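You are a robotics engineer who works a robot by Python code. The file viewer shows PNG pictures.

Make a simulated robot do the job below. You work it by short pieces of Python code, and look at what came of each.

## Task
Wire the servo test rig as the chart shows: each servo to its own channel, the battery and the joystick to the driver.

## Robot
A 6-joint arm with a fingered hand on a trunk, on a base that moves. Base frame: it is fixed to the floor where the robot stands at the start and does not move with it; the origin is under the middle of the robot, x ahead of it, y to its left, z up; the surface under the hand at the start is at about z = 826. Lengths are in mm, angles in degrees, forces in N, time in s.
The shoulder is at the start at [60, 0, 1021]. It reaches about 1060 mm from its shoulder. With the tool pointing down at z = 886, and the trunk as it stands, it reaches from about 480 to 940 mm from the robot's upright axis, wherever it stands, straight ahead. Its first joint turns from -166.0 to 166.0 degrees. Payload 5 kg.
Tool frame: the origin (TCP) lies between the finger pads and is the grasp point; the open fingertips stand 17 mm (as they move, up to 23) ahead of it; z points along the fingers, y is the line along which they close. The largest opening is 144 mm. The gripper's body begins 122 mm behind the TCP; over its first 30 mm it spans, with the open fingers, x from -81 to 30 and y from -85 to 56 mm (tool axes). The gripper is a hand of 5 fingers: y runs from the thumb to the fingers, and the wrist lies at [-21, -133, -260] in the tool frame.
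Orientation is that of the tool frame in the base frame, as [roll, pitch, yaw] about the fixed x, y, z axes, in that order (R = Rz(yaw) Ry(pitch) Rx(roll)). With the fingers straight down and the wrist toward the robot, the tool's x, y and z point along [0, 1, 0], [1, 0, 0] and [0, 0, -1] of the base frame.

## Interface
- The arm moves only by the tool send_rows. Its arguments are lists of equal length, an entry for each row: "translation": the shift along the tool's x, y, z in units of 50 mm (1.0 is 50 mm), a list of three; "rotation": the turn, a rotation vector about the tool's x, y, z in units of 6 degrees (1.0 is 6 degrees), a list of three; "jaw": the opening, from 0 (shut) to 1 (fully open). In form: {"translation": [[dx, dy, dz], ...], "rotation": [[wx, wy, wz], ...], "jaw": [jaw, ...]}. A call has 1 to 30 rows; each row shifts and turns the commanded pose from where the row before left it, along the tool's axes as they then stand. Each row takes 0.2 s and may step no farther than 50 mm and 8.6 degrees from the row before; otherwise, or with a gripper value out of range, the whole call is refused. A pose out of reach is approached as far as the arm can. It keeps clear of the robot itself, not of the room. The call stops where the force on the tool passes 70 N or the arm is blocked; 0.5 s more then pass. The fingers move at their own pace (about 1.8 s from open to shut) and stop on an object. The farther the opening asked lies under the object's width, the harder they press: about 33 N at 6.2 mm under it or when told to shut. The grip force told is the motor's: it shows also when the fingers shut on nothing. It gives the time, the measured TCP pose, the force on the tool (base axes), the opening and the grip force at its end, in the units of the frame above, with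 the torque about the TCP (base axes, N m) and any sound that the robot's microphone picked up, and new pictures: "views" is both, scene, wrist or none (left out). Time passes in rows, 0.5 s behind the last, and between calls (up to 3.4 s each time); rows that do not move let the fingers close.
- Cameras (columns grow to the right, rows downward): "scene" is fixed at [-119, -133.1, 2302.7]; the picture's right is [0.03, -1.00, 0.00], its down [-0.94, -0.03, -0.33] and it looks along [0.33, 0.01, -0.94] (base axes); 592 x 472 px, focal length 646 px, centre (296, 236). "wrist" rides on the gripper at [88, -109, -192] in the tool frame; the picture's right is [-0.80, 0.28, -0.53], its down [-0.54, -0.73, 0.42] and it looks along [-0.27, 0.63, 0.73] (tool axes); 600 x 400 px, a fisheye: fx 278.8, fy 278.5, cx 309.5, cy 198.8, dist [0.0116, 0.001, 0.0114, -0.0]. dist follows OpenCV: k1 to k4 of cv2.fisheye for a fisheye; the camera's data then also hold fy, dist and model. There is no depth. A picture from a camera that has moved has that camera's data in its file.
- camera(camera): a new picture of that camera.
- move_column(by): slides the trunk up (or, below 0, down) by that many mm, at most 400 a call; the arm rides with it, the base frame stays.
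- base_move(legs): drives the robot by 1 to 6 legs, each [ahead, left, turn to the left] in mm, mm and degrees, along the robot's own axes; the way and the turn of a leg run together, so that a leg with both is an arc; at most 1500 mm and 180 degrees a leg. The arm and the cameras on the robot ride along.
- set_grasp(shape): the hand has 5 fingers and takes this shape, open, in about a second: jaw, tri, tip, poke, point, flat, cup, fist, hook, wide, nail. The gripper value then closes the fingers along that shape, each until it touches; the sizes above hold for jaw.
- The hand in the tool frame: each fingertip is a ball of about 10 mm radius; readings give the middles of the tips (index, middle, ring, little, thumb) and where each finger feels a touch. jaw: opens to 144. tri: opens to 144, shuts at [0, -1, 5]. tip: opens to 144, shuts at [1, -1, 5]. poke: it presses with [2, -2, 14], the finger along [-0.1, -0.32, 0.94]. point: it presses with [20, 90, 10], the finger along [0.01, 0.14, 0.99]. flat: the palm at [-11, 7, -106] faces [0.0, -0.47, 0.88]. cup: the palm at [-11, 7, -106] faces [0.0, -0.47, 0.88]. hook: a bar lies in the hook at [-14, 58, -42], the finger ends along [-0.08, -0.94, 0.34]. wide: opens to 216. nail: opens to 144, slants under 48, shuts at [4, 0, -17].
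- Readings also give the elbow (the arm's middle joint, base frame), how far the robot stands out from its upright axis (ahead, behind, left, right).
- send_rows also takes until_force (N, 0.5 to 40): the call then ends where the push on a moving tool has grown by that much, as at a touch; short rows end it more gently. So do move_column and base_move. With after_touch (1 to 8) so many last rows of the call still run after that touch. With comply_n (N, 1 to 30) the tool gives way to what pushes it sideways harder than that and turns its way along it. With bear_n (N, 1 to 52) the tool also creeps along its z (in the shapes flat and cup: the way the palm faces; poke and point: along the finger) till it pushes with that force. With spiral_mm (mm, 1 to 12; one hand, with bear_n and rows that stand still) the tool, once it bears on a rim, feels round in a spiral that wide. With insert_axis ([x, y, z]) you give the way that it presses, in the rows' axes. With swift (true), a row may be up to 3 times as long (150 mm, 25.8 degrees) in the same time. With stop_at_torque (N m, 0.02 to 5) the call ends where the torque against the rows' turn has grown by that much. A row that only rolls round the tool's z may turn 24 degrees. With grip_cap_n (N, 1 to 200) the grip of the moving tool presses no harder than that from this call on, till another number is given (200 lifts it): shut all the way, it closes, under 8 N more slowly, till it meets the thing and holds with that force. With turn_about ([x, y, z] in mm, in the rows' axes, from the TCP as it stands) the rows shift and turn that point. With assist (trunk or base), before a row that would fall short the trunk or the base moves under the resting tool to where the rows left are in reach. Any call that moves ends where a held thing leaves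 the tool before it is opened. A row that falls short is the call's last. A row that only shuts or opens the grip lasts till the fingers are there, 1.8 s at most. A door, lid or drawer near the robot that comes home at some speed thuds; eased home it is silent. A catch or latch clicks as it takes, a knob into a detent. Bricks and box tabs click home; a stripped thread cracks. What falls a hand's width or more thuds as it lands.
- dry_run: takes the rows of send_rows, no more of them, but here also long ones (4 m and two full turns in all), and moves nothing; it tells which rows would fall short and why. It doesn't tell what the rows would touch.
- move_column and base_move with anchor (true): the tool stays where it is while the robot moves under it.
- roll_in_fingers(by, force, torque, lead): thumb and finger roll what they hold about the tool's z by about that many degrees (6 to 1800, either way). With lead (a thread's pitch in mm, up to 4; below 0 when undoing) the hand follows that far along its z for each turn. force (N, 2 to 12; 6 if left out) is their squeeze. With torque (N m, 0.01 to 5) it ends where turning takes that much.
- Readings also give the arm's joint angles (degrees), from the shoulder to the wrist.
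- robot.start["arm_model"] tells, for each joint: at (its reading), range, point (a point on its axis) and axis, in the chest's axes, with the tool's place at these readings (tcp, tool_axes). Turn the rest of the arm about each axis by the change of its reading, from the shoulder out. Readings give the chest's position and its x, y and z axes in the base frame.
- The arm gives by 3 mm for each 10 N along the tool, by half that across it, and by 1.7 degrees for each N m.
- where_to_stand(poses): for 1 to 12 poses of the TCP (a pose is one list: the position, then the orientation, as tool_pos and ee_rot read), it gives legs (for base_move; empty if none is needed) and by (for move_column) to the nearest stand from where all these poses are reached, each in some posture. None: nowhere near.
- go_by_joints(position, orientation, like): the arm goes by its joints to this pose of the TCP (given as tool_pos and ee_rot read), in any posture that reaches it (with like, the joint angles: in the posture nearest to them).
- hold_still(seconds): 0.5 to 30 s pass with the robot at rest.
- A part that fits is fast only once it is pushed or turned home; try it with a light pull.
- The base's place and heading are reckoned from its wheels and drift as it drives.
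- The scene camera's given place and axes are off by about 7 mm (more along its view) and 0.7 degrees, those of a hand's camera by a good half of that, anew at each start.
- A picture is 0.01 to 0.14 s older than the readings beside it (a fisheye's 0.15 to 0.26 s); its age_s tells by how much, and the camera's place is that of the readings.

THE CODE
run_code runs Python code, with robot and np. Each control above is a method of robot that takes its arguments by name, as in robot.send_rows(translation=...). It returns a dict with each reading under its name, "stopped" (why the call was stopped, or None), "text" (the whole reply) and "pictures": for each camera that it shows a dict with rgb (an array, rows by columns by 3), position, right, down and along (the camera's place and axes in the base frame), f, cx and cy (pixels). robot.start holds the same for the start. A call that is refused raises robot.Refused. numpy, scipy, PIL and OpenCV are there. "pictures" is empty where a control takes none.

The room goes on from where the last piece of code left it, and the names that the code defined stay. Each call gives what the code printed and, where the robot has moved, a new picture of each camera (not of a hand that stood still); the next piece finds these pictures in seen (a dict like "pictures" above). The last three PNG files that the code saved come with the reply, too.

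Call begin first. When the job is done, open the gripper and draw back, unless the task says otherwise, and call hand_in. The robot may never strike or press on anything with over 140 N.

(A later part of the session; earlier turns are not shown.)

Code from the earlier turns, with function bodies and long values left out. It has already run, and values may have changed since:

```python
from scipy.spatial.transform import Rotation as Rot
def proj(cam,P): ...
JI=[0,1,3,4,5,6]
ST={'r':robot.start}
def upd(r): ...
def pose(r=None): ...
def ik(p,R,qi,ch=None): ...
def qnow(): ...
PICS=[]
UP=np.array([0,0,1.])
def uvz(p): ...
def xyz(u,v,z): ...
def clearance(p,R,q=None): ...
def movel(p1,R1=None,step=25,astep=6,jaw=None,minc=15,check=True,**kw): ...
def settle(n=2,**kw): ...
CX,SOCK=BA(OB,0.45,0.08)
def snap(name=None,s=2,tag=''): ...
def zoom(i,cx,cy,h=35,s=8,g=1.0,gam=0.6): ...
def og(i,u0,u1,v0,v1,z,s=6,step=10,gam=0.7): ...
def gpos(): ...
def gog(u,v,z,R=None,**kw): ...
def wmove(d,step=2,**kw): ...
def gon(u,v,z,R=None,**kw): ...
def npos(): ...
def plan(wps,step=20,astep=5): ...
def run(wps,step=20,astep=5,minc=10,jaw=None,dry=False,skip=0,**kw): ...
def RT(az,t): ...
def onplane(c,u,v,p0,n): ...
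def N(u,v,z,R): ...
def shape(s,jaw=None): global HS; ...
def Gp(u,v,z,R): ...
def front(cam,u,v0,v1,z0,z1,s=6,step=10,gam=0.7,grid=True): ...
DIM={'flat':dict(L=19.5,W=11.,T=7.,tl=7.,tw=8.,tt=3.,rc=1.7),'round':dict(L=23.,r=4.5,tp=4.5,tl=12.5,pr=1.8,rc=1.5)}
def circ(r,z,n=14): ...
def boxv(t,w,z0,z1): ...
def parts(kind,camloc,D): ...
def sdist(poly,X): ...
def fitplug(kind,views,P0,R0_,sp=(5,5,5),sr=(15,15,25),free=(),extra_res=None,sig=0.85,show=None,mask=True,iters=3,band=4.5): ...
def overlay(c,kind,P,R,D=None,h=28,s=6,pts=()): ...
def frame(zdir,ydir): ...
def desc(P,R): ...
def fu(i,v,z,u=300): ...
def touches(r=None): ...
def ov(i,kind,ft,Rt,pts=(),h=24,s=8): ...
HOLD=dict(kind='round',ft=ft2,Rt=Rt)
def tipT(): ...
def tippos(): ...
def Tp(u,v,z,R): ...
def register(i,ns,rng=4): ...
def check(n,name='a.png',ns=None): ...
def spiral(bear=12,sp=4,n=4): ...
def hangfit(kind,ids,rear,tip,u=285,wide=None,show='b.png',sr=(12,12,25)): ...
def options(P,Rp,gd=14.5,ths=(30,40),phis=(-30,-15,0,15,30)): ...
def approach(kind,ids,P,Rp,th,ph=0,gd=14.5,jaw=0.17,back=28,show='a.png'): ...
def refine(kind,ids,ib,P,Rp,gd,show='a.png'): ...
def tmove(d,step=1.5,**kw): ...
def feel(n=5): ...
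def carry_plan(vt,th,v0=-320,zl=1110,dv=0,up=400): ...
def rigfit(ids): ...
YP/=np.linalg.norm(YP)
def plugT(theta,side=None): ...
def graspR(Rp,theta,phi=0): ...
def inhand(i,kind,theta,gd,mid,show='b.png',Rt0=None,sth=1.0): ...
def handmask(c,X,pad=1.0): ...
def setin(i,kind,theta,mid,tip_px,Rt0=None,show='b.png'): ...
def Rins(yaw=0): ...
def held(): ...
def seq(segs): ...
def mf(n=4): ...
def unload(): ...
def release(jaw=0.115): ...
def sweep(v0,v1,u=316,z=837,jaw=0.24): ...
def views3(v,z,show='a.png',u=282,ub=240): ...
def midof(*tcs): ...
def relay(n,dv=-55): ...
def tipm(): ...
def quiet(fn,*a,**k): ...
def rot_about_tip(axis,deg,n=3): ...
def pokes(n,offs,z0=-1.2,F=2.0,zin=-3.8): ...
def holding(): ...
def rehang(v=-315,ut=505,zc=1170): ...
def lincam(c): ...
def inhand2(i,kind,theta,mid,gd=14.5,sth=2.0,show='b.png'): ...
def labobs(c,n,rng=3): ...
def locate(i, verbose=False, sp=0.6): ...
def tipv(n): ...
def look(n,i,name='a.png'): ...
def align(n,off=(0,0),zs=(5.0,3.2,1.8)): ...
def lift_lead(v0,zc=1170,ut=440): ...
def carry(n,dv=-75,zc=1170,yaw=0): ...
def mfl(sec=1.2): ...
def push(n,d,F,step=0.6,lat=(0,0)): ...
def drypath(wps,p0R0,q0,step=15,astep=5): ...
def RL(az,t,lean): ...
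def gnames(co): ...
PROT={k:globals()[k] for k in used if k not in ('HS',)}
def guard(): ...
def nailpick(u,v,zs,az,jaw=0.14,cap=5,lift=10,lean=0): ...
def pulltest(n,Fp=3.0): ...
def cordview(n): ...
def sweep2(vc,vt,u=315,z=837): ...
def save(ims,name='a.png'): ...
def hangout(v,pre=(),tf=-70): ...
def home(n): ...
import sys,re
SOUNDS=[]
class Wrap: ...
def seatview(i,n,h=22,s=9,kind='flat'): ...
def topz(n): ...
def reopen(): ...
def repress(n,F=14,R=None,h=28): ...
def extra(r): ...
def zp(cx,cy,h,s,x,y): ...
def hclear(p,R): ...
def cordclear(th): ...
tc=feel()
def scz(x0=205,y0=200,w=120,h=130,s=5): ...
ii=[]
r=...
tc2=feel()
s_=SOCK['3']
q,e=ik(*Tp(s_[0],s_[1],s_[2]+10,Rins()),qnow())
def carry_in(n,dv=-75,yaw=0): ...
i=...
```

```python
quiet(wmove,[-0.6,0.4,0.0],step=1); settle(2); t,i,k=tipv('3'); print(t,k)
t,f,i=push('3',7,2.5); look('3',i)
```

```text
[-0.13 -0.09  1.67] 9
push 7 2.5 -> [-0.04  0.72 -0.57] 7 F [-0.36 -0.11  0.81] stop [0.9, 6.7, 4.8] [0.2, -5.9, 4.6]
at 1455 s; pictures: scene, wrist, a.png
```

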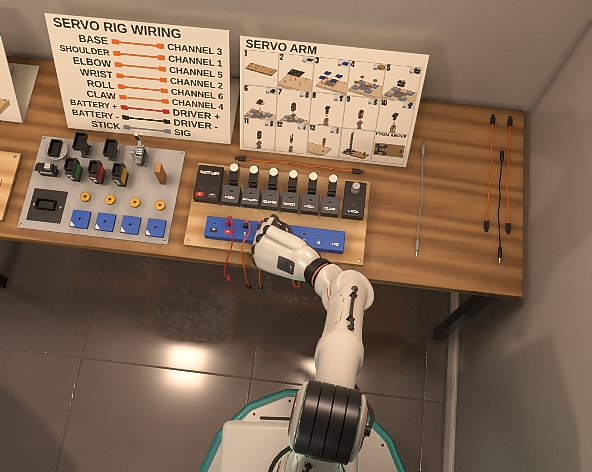

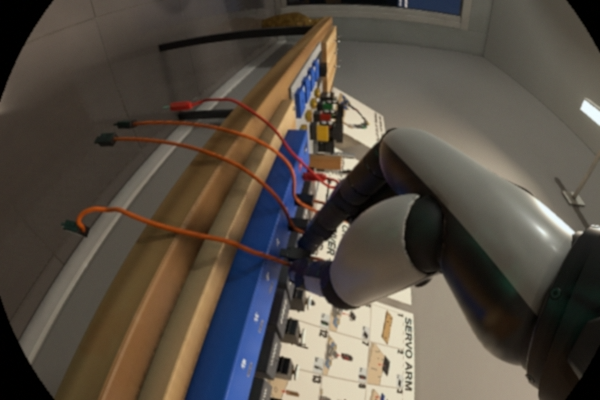

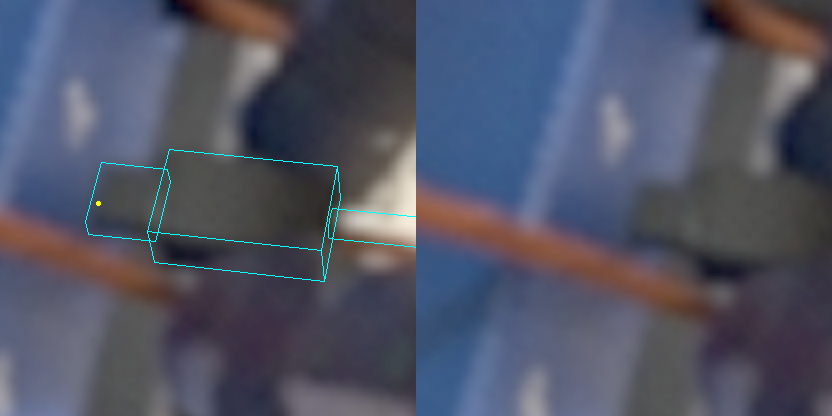

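```python
print(type(robot)); PROT.pop('robot',None)
def upd(r):
    ST['r']=r
    m=re.findall(r'heard[^\n]*',r.get('text',''))
    if m: SOUNDS.append((r.get('time_s'),m[0])); sys.__stdout__.flush()
    return r
def home(n,grip=11,first=10):
    k0=len(SOUNDS); snapped=lambda:any('snap' in s[1] or 'click' in s[1] for s in SOUNDS[k0:])
    settle(2,jaw=0,grip_cap_n=grip); t,f,i=push(n,first,11,step=1); look(n,i)
    if t[2]>-5 and not snapped(): print('not in'); return False
    for k in range(3):
        if snapped(): break
        t,f,i=push(n,3,max(2,14-max(f[2],0)),step=0.8)
    print('sounds',SOUNDS[k0:]); look(n,i)
    if not snapped(): return False
    release(); i=snap(); save([zoom(i,*np.round(proj(PICS[i],xyz(*SOCK[n])+[0,0,8])).astype(int),40,6)],'b.png'); print('sounds',SOUNDS[k0:])
    return True
print(home('3'))
```

```text
<class '__main__.Robot'>
push 10 11 -> [ 0.81  0.34 -4.33] 7 F [ 0.96 -0.25  3.03] stop [0.5, 7.5, 6.3] [-3.8, -4.9, 3.7]
not in
False
at 1459 s; pictures: scene, wrist, a.png
```

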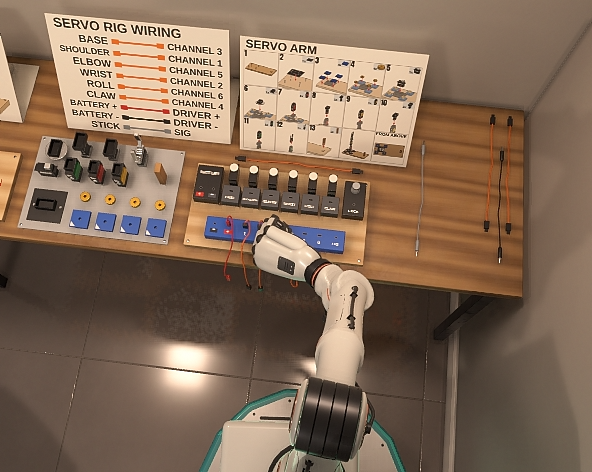

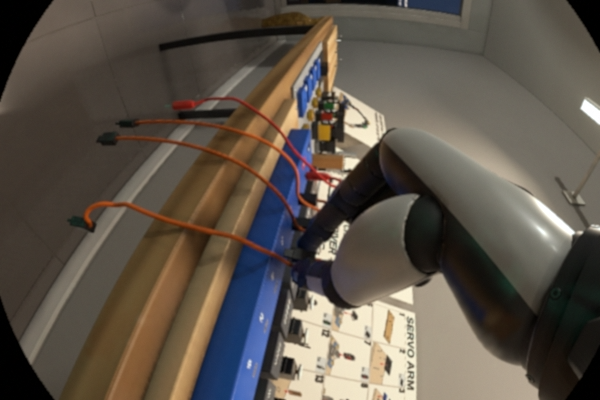

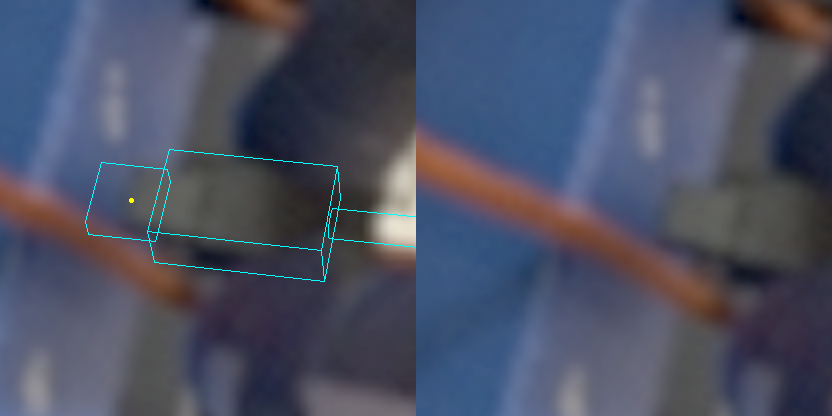

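```python
settle(1,jaw=0,grip_cap_n=7); r=wmove([0,0,12],step=1.5,until_force=4); settle(2); tc=feel(); i=snap(); print(mfl(0.5)); look('3',i)
```

```text
touch [ 0.82  7.26  5.96 -0.98 -4.96  5.14] tips [  1.2  14.1   5.7  -2.3 -14.2   4. ] rel [-0.38 -6.84  0.26  1.32  9.24  1.14] w 3.8 g 7.2
[ 0.18  0.03 -0.27]
at 1466 s; pictures: scene, wrist, a.png
```

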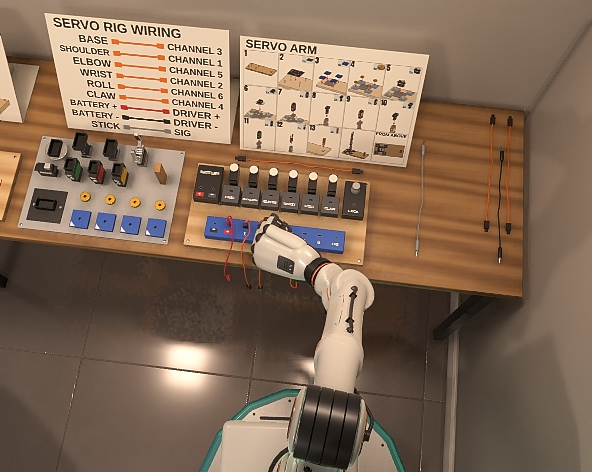

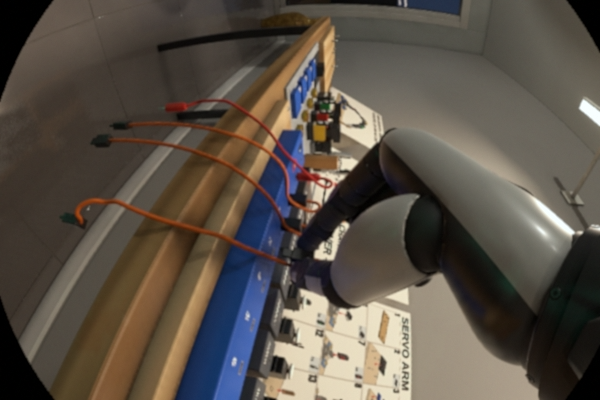

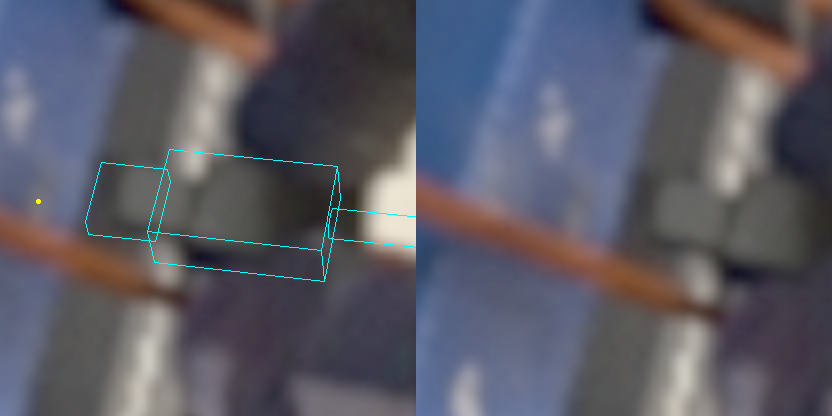

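```python
print(YP)
ok=seq([([Gp(385,-80,900,RT(180,-45)),Gp(330,-100,912,RT(180,-30)),Gp(270,-100,903,RT(180,-24))],dict(step=14,astep=4,minc=0))]); settle(3); tc2=feel(8); i=snap()
inhand2(i,'flat',51,np.mean([tc[0].mean(0),tc2[0].mean(0)],0),gd=12.2,sth=4)
```

```text
[0.07 0.99 0.07]
touch [ 1.18  6.99  5.81 -0.88 -4.96  4.83] tips [  1.2  14.1   5.7  -2.3 -14.2   4. ] rel [-0.02 -7.11  0.11  1.43  9.24  0.83] w 3.8 g 7.3
in hand: theta 51.4 side -4.4 gd 13.1 wide [0.04 1.   0.07] tip [16.96  0.33 17.42] err 19.7
at 1474 s; pictures: scene, wrist, b.png
```

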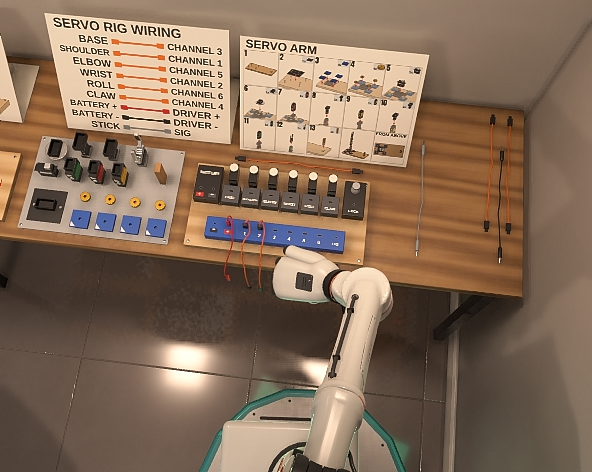

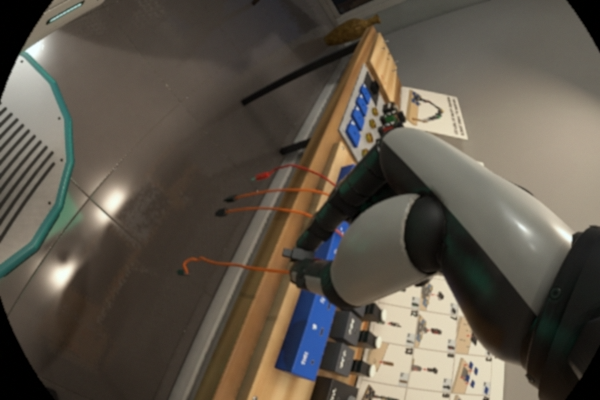

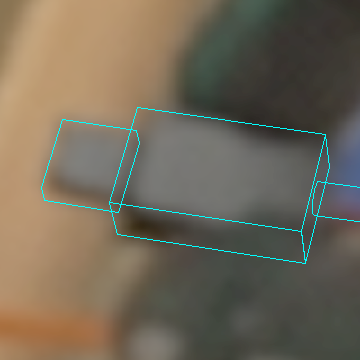

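```python
def poke(n,off,F=2.0):
    t,i,k=tipv(n)
    if t[2]<1.6: quiet(wmove,[0,0,3.2-t[2]],step=1.5); settle(1); t,i,k=tipv(n)
    for it in range(2):
        e=np.array([off[0]-t[0],off[1]-t[1],min(1.8-t[2],0)])
        if np.linalg.norm(e[:2])<0.4 and t[2]<3: break
        quiet(wmove,e*[.9,.9,1],step=1.5); settle(1); t,i,k=tipv(n)
    r=quiet(wmove,[0,0,-8],step=0.6,until_force=F); f=mfl(0.5); t,i,k=tipv(n); t2,i,k=tipv(n); t=(t+t2)/2
    print('poke',off,'->',t,k,'F',f,'z0 %.2f'%(t[2]+0.15*f[2]),'' if r['stopped'] else 'FREE'); return t,f,i
if carry_in('3'):
    a=poke('3',(4.5,1.5)); b=poke('3',(0,0)); save([zoom(x[2],288,256,16,10) for x in (a,b)],'b.png'); look('3',b[2])
```

```text
poke (4.5, 1.5) -> [ 5.06  2.52 -2.31] 7 F [-0.32 -0.86  0.38] z0 -2.25 
poke (0, 0) -> [ 0.76  0.3  -0.86] 6 F [-0.02  0.57  0.78] z0 -0.74
at 1492 s; pictures: scene, wrist, b.png, a.png
```

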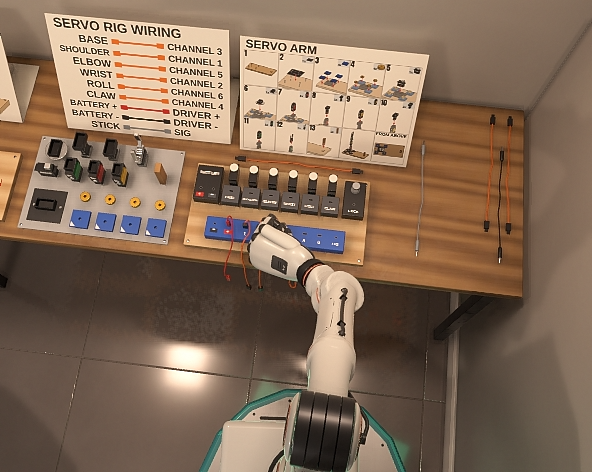

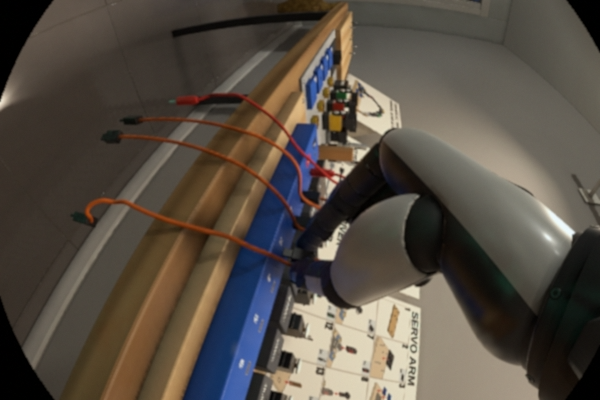

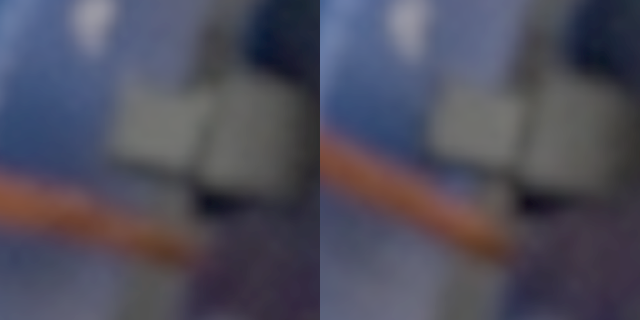

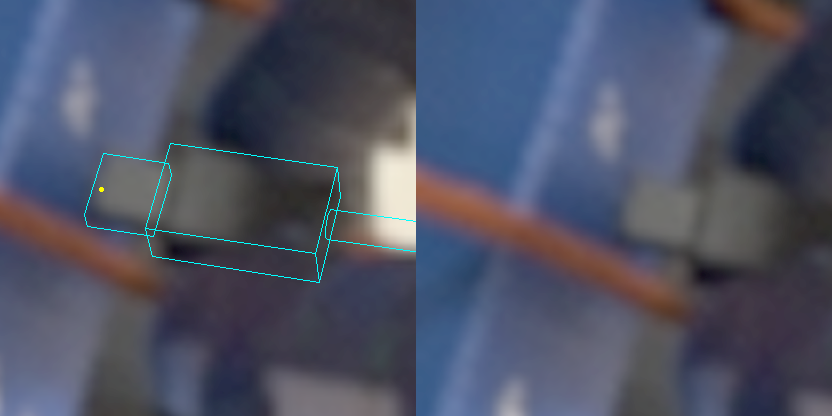

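```python
L=[poke('3',o) for o in ((7,3.5),(4.5,2.2),(2.2,1.1),(-2,-1))]
save([zoom(x[2],288,256,16,10) for x in L],'b.png'); print(touches())
```

```text
poke (7, 3.5) -> [ 7.35  2.89 -1.01] 8 F [ 0.85 -0.8   2.36] z0 -0.65 
poke (4.5, 2.2) -> [ 4.49  2.86 -1.94] 6 F [ 0.01 -0.16  1.23] z0 -1.76 
poke (2.2, 1.1) -> [ 2.57  2.33 -1.18] 8 F [-0.05  0.02  1.01] z0 -1.03 
poke (-2, -1) -> [-1.36 -1.1  -0.93] 7 F [ 0.29 -0.31  0.95] z0 -0.78 
[[1.3, 7.1, 6.3], None, None, None, [-0.5, -4.4, 5.3]]
at 1520 s; pictures: scene, wrist, b.png
```

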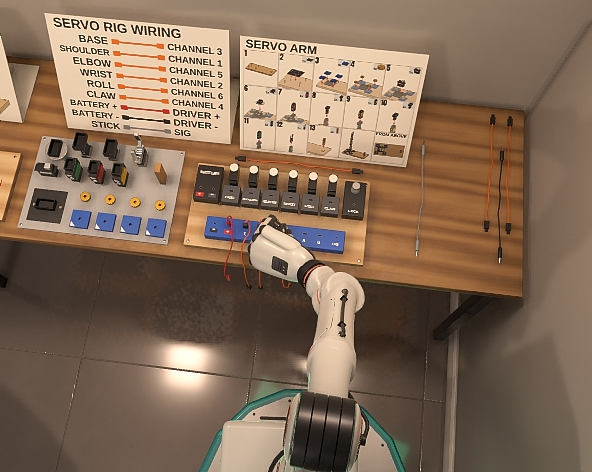

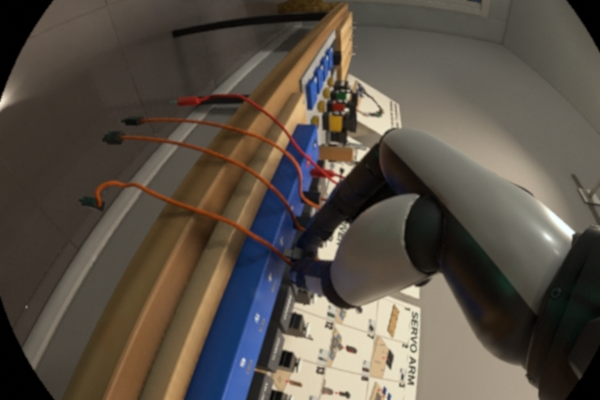

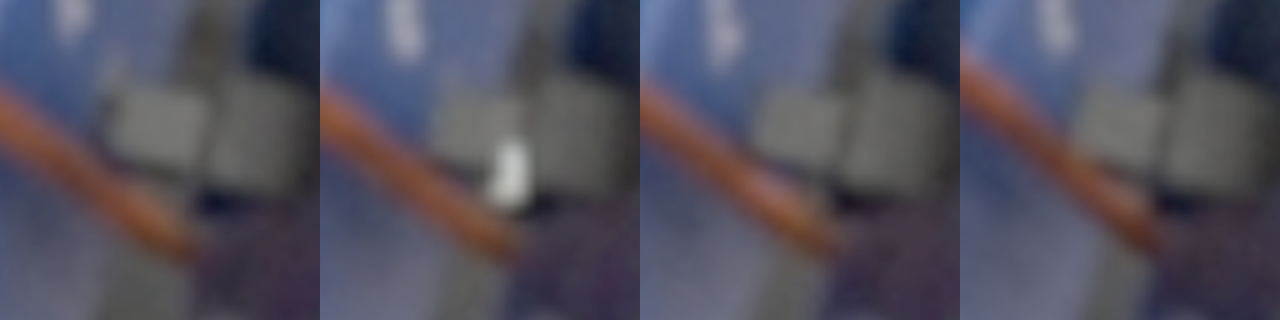

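```python
def fixtip(dw,mid=None):
    p,R=pose(); tip=tipT()+R.T@xyz(*dw); mid=HOLD['mid'] if mid is None else mid
    a=(tip-mid)/np.linalg.norm(tip-mid); Rt=frame(a,YP); HOLD.update(Rt=Rt,ft=tip-a*DIM[HOLD['kind']]['tl'])
    print('theta %.1f side %.1f'%(np.degrees(np.arctan2(a[0],a[2])),np.degrees(np.arcsin(a[1]))),'gd %.1f'%((HOLD['ft']-mid)@a),'tip',tipT())
quiet(wmove,[0,0,7],step=1.5); settle(1)
HOLD0=dict(HOLD); fixtip((-4.8,-2.5,1.4))
s_=SOCK['3']; p,R=Tp(s_[0],s_[1],s_[2]-8,Rins()); q,e=ik(p,R,qnow()); print(q,e,clearance(p,R,q),uvz(R[:,2]),uvz(R[:,1]))
i=snap(); look('3',i)
```

```text
theta 69.0 side -8.4 gd 12.7 tip [18.74 -1.88 12.61]
[  8.98  17.95   0.   143.37 -28.91 -78.45 -33.45] 2.3170079317671897e-13 {'table': (43, 1), 'rwall': (390, 18), 'bwall': (427, 1), 'chart': (223, 1), 'rig': (57, 1), 'kit': (174, 10)} [ 0.93  0.1  -0.35] [-0.05  0.99  0.15]
at 1522 s; pictures: scene, wrist, a.png
```

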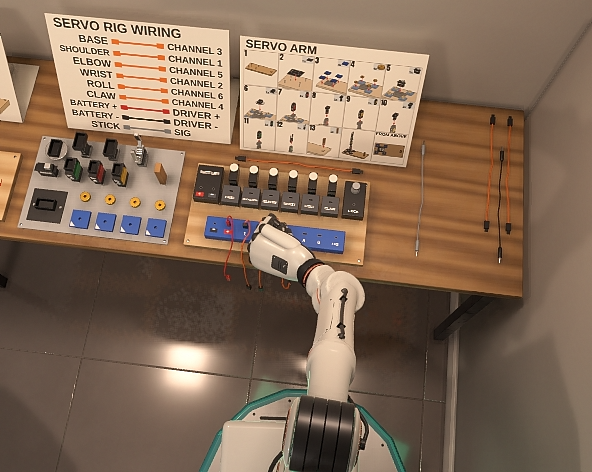

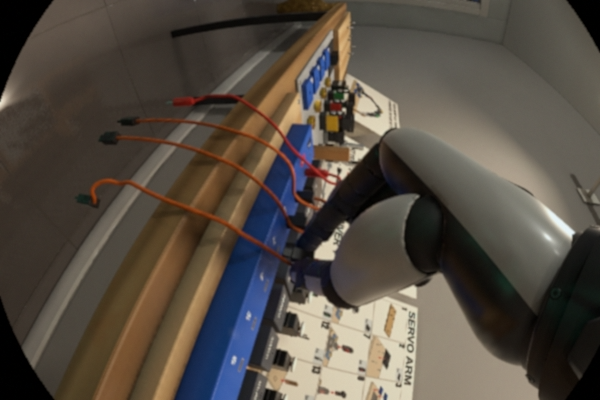

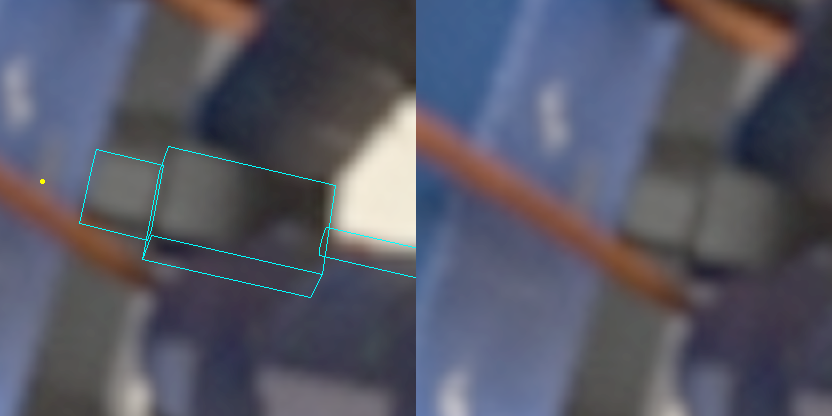

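```python
def setang(theta,side,L=None):
    mid=HOLD['mid']; L=np.linalg.norm(tipT()-mid) if L is None else L
    th,sd=np.radians([theta,side]); a=np.array([np.sin(th)*np.cos(sd),np.sin(sd),np.cos(th)*np.cos(sd)])
    HOLD.update(Rt=frame(a,YP),ft=mid+a*(L-DIM[HOLD['kind']]['tl']))
HOLD1=dict(HOLD); Lp=np.linalg.norm(tipT()-HOLD['mid']); print(Lp)
setang(54,-8.4); Ra=Rins(); setang(45,-8.0); Rb=Rins(); HOLD.update(HOLD1)
p,R=pose(); tw=p+R@tipT(); run([(tw-Ra@tipT(),Ra)],step=3,astep=2,minc=-5); settle(2)
a=poke('3',(0,0),F=2.5); look('3',a[2])
```

```text
20.251305764217904
poke (0, 0) -> [-0.48 -0.41 -1.01] 4 F [0.45 0.15 0.51] z0 -0.94
at 1530 s; pictures: scene, wrist, a.png
```

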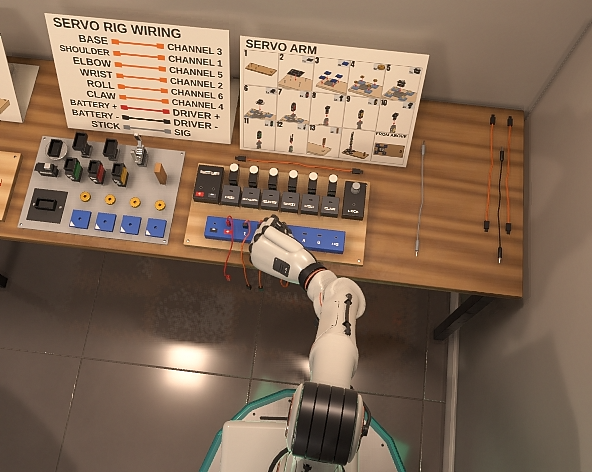

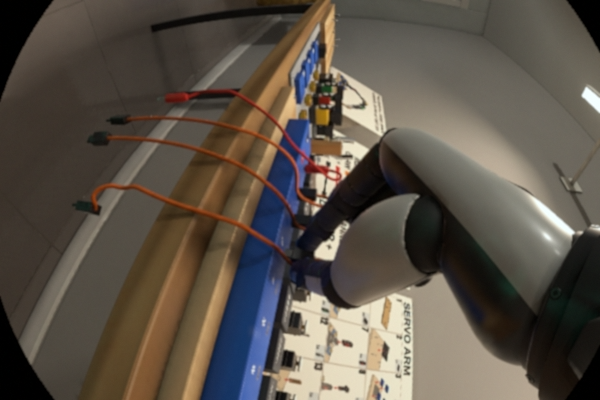

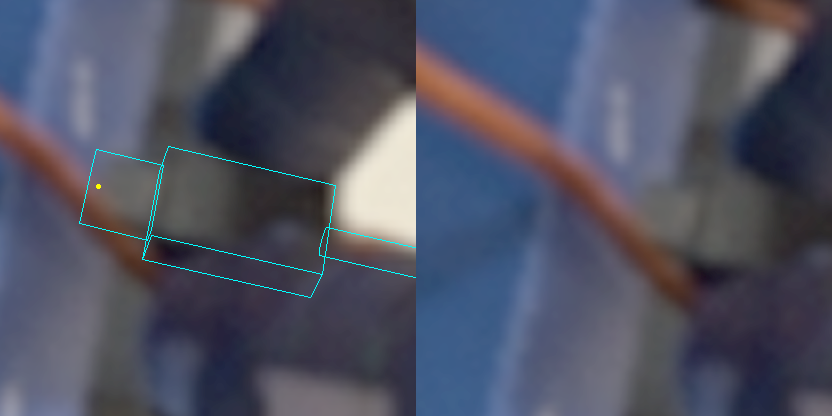

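```python
from scipy.spatial.transform import Slerp
settle(1,jaw=0,grip_cap_n=5.5)
p,R=pose(); tw=p+R@tipT(); sl=Slerp([0,1],Rot.from_matrix([R,Rb]))
quiet(wmove,[0,0,-1.3],step=0.7); print(mf(2))
for k in (0.25,0.5,0.75,1.0):
    setang(69+(45-69)*k,-8.4+0.4*k,Lp); Rk=sl(k).as_matrix()
    movel(tw-UP*1.5-Rk@tipT(),Rk,step=0.8,check=False); f=mf(3); t,i,kk=tipv('3'); print(k,t,kk,f,touches()[0],touches()[4])
look('3',i)
```

```text
[ 0.87 -0.37  3.51]
0.25 [ 0.7   0.08 -2.31] 7 [ 1.09 -0.34  2.79] [1.1, 7.0, 6.2] [-2.8, -5.0, 5.0]
0.5 [ 0.38 -0.48 -2.31] 5 [ 2.2  -0.25  2.89] [0.6, 6.2, 6.0] [-2.3, -4.9, 5.2]
0.75 [ 0.22  0.34 -2.2 ] 9 [ 1.5  -0.61  0.84] [0.0, 7.7, 5.6] [-1.6, -4.5, 5.3]
1.0 [ 0.91 -1.16 -2.01] 6 [1.71 0.21 0.83] [1.4, 7.1, 6.5] [-0.7, -4.7, 4.6]
at 1539 s; pictures: scene, wrist, a.png
```

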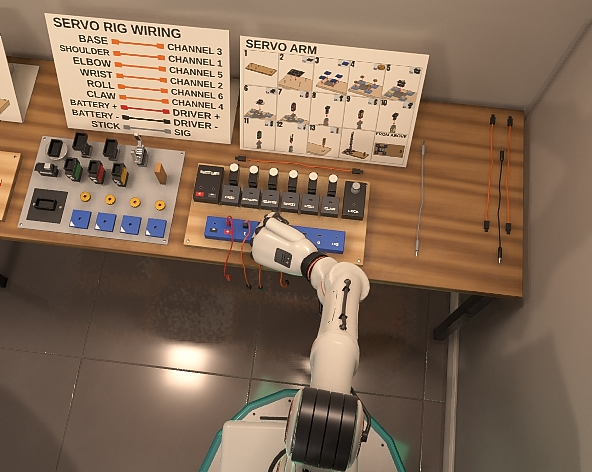

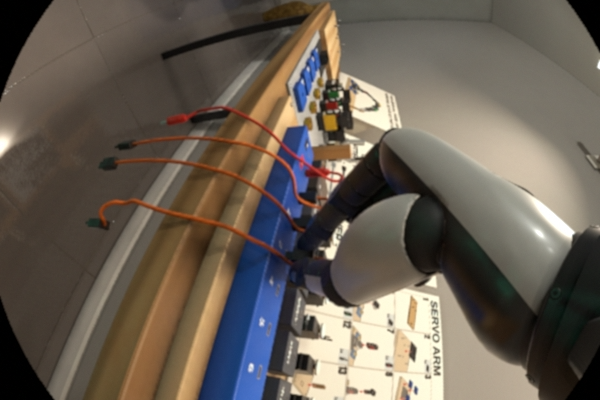

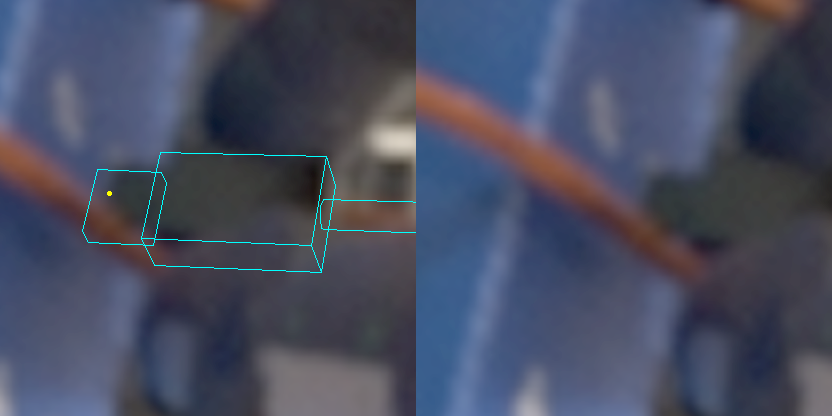

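```python
quiet(wmove,[0.3,0.3,-0.6],step=1); settle(2,jaw=0,grip_cap_n=11); t,f,i=push('3',8,11,step=1); look('3',i)
```

```text
push 8 11 -> [ 0.67 -0.61 -6.18] 6 F [0.85 1.56 9.68] free [0.1, 7.3, 5.6] [-3.1, -4.6, 4.1]
at 1543 s; pictures: scene, wrist, a.png
```

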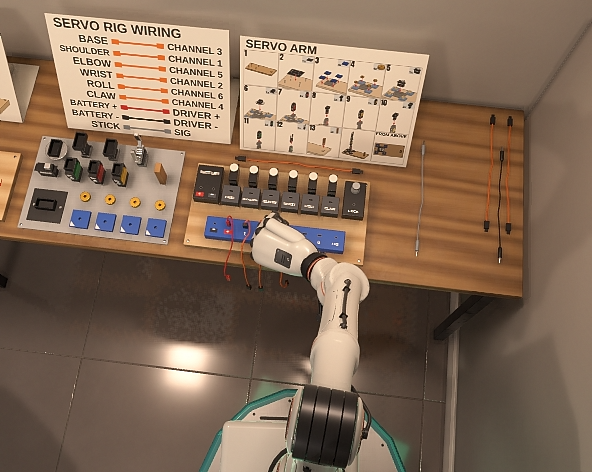

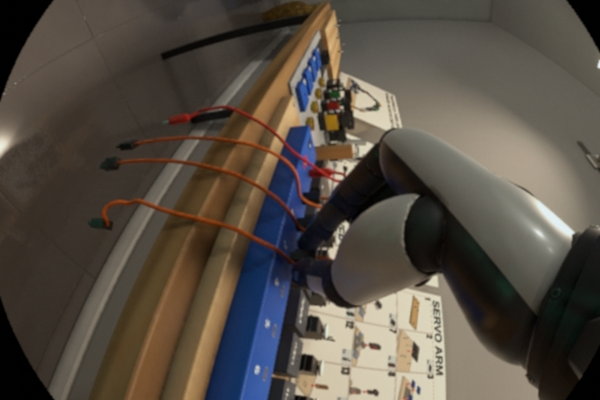

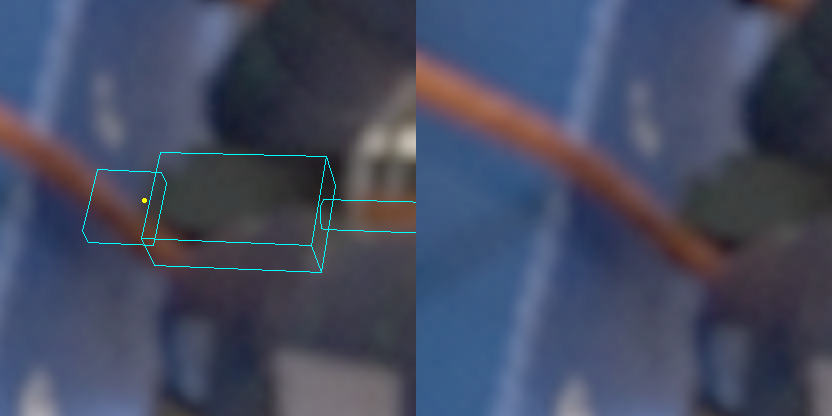

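```python
unload(); t0,i,k=tipv('3'); settle(4,jaw=0.115); ia=snap(); print(t0)
quiet(wmove,[-0.5,0,2.0],step=1); settle(3,jaw=0,grip_cap_n=11); print(feel(3),mf(3)); ib=snap()
k0=len(SOUNDS)
for d in (7,3,3):
    t,f,i=push('3',d,13,step=1)
    if len(SOUNDS)>k0: break
print(SOUNDS[k0:]); save([zoom(k,292,256,22,8) for k in (ia,ib,i)],'a.png')
```

```text
[ 0.81 -1.38 -4.13]
touch [ 0.73  5.6   6.03 -0.33 -5.9   4.23] tips [  0.3  13.5   6.5  -0.2 -15.3   4.3] rel [ 0.43 -7.9  -0.47 -0.13  9.4  -0.07] w 5.2 g 10.8
(array([[ 0.73,  5.6 ,  6.03],
       [-0.33, -5.9 ,  4.23]]), array([[  0.3,  13.5,   6.5],
       [ -0.2, -15.3,   4.3]])) [0.07 1.71 0.08]
push 7 13 -> [-0.56 -0.58 -4.09] 5 F [-0.92  2.04  9.49] free [0.9, 6.9, 6.0] [-0.4, -4.7, 3.9]
>> heard: snap
push 3 13 -> [-1.43 -0.34 -7.29] 5 F [-0.46  2.6   8.97] free [0.2, 7.2, 6.0] [-0.8, -7.3, 6.8]
[(1558.1, 'heard: snap')]
at 1559 s; pictures: scene, wrist, a.png
```

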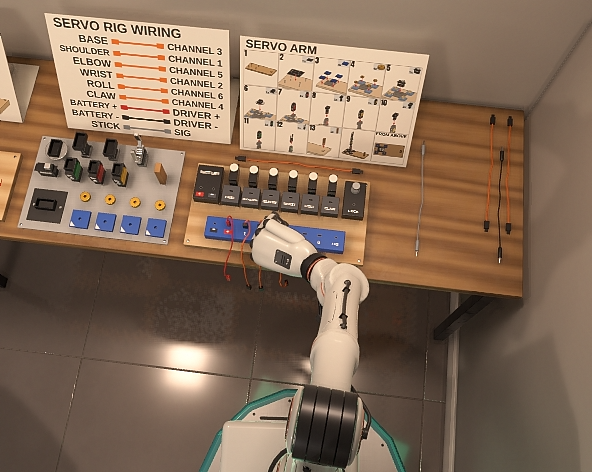

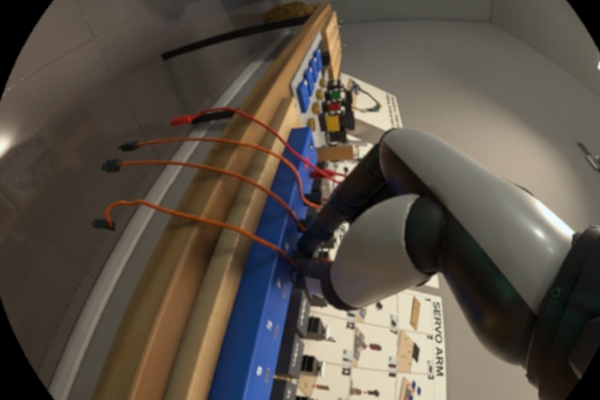

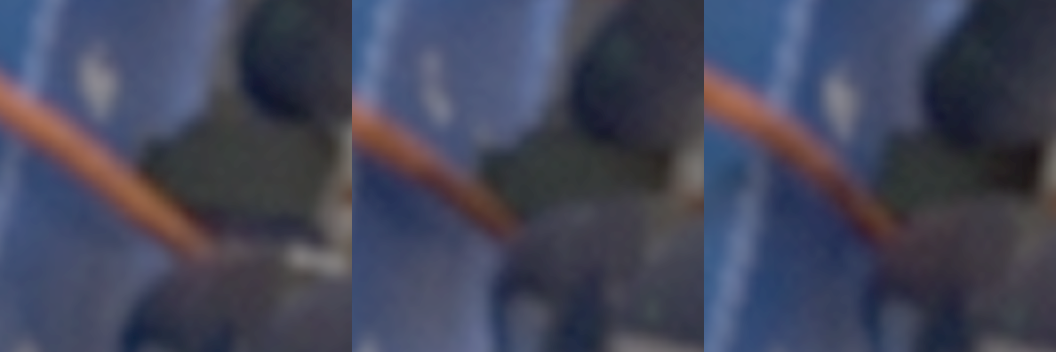

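```python
def release(jaw=0.115):
    unload(); settle(4,jaw=jaw)
    p,R=pose(); r=movel(p+xyz(-14,0,10),R,step=3,check=False,until_force=3)
    if r['stopped']: print('release stopped',mf(3),touches()); return False
    p,R=pose(); r=movel(p+xyz(-25,0,25),R,step=5,check=False,until_force=3)
    if r['stopped']: print('release stopped',mf(3),touches()); return False
    return True
if release():
    i=snap(); save([zoom(i,*np.round(proj(PICS[i],xyz(*SOCK['3'])+[0,0,8])).astype(int),50,6)],'b.png'); i=cordview('3')
print(SOUNDS)
```

```text
[(1558.1, 'heard: snap')]
at 1570 s; pictures: scene, wrist, b.png, a.png
```

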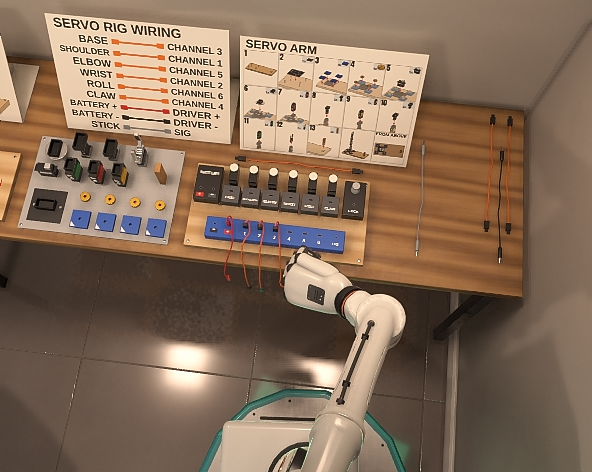

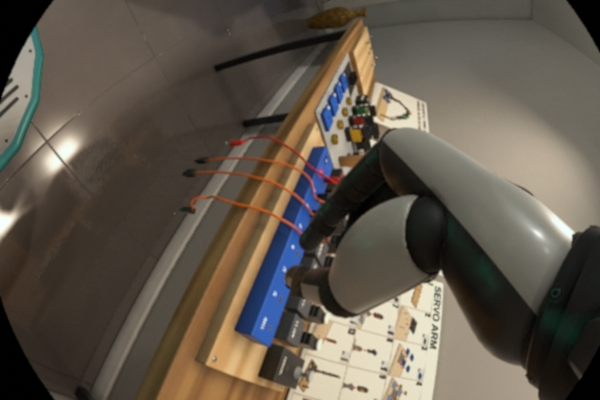

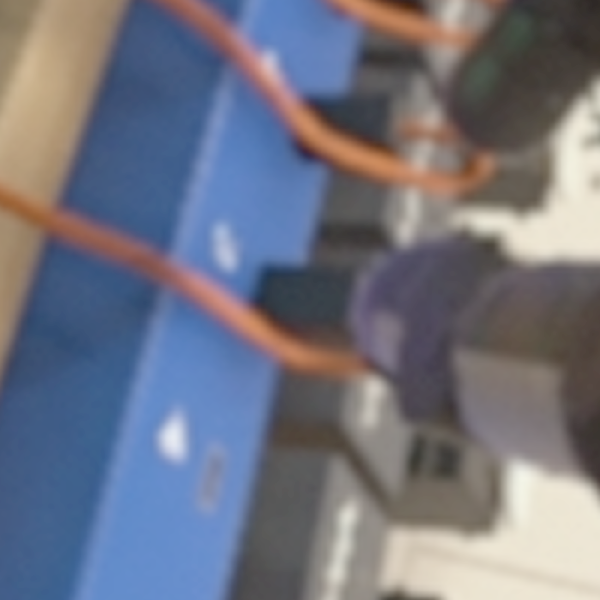

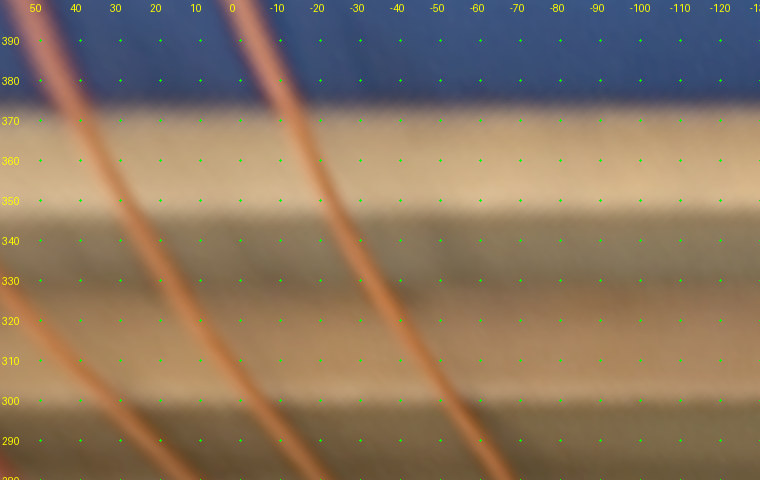

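```python
sweep2(-47,-30)
wps=[Gp(320,-120,930,RT(178,-22)),Gp(330,-250,950,RT(170,-20)),Gp(400,-380,930,RT(130,-15)),Gp(490,-500,890,RT(108,-16))]
run(wps,minc=15,step=25,jaw=0.0,grip_cap_n=5); settle(3); i=snap()
save([og(i,380,540,-620,-480,824,5)],'a.png'); print(qnow().round())
for az,t in ((105,-12),(105,-20),(110,-25),(115,-30)):
    p,R=Gp(480,-546,833,RT(az,t)); q,e=ik(p,R,qnow()); print(az,t,q[JI].round(),round(e),clearance(p,R,q)['rwall'])
```

```text
[  38.   31.    0.   85. -134.  -38.  108.]
105 -12 [  43.   39.   81. -128.  -40.  105.] 0 (28, 18)
105 -20 [  41.   36.   88. -129.  -28.   95.] 0 (53, 14)
110 -25 [  40.   34.   91. -121.  -25.   79.] 0 (65, 15)
115 -30 [  41.   33.   94. -109.  -24.   60.] 0 (73, 1)
at 1587 s; pictures: scene, wrist, b.png, a.png
```

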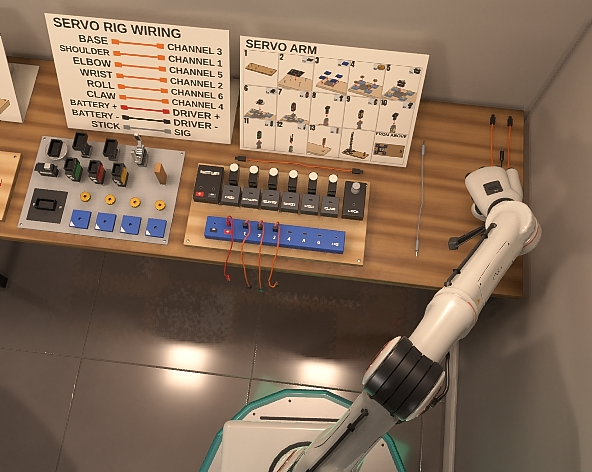

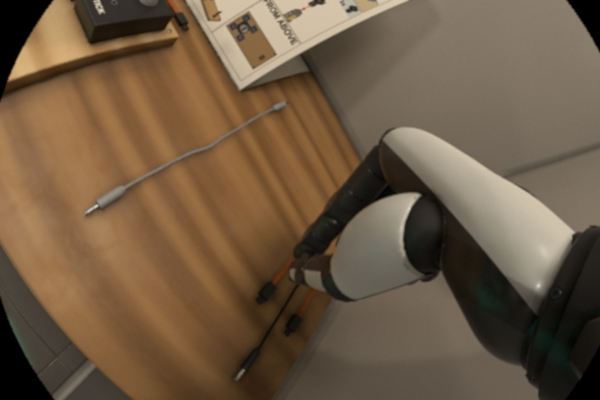

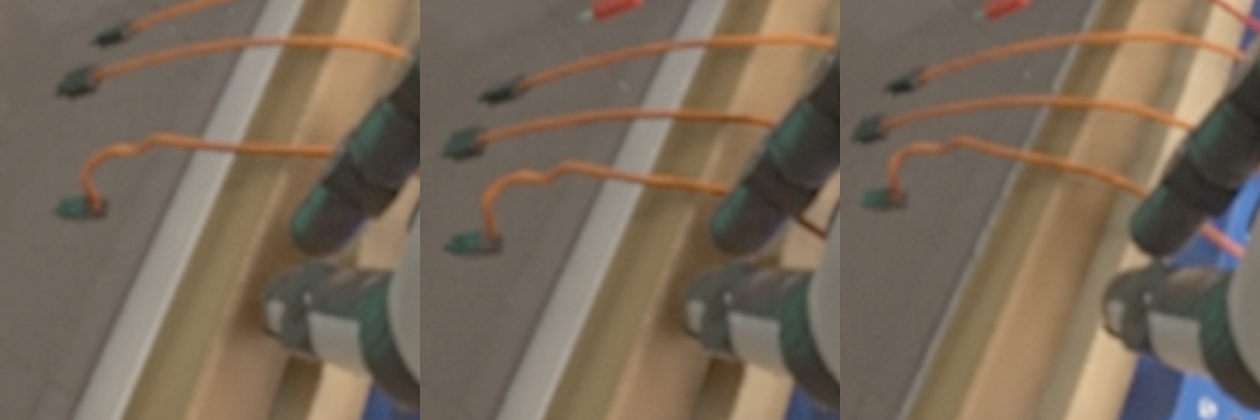

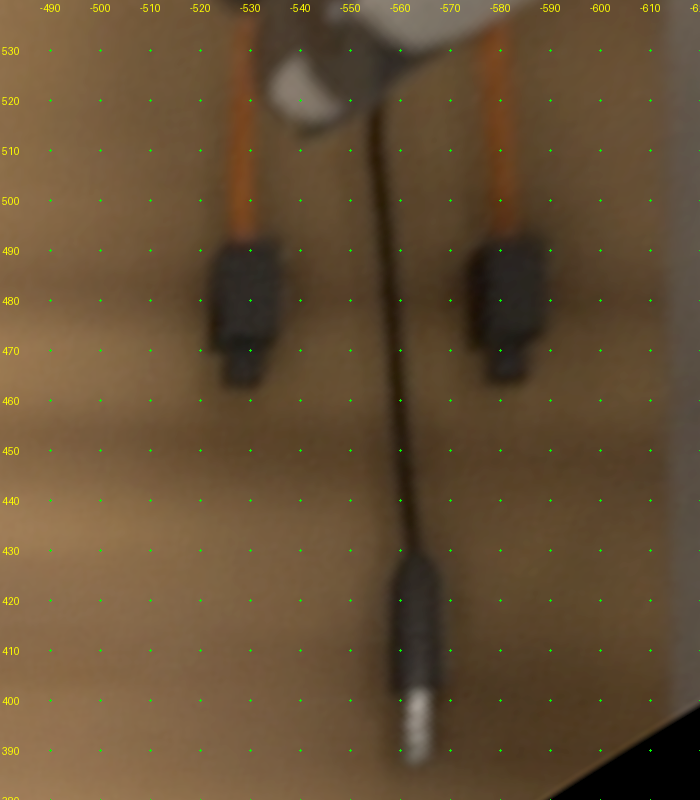

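```python
def slide(u,v,R,legs,zt=820):
    run([Gp(u,v,zt+32,R)],jaw=0.0,minc=8,grip_cap_n=5); settle(2)
    e=np.array([u,v,0])-gpos(); e[2]=0; wmove(e*0.8); settle(1)
    wmove([0,0,-26],step=1.5,until_force=2); print(gpos(),mf(3)); ims=[zoom(snap(),295,255,50,4)]
    wmove([0,0,1.0],step=1); settle(1)
    for d in legs:
        r=wmove(d,step=4,until_force=4); ims.append(zoom(snap(),295,255,50,4)); print(gpos(),mf(3))
        if r['stopped']: break
    save(ims,'a.png')
slide(480,-547.5,RT(105,-17),[(2,50,0),(8,45,0)])
```

```text
>> stopped in row 15: force
[ 481.71 -547.58  833.86] [0.19 0.43 1.32]
[ 481.95 -497.04  836.16] [-0.14  0.24 -0.09]
[ 488.65 -451.33  836.16] [0.1  0.07 0.44]
at 1607 s; pictures: scene, wrist, a.png
```

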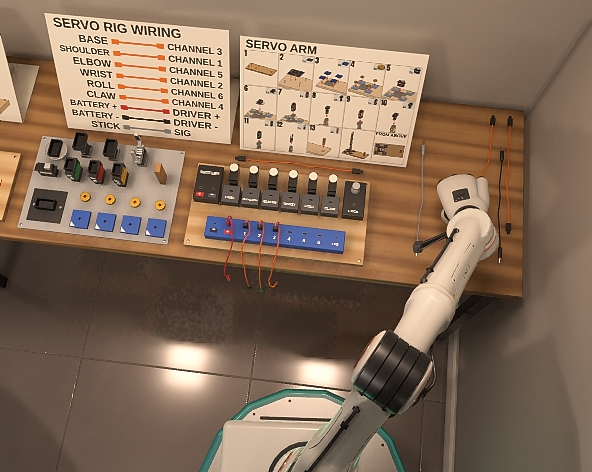

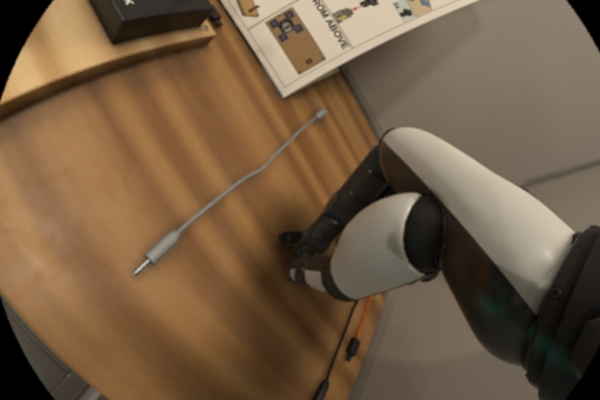

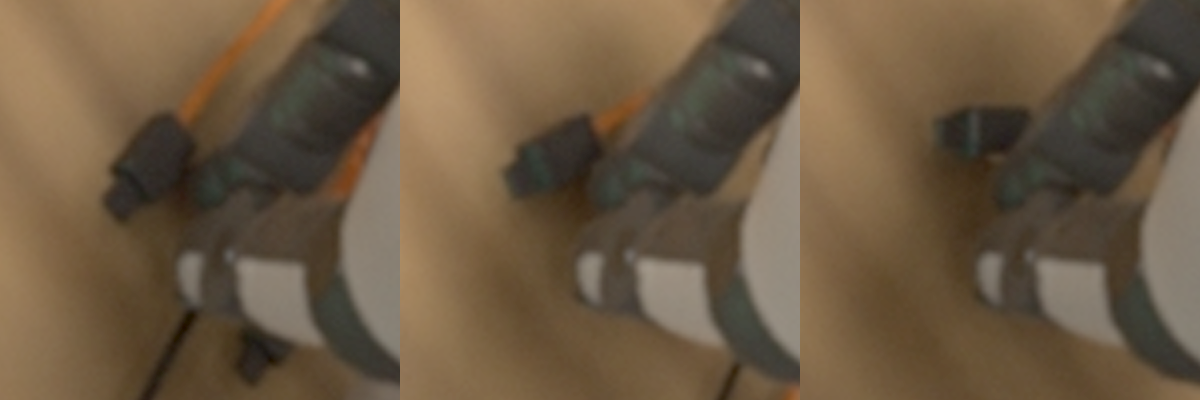

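```python
wmove([-5,-4,6],step=4); wmove([0,0,55],step=10)
shape('nail',0.15); run([N(525,-445,885,RT(130,0))],minc=10); settle(3); i=snap()
save([og(i,470,560,-490,-390,824,6)],'a.png')
```

```text
at 1618 s; pictures: scene, wrist, a.png
```

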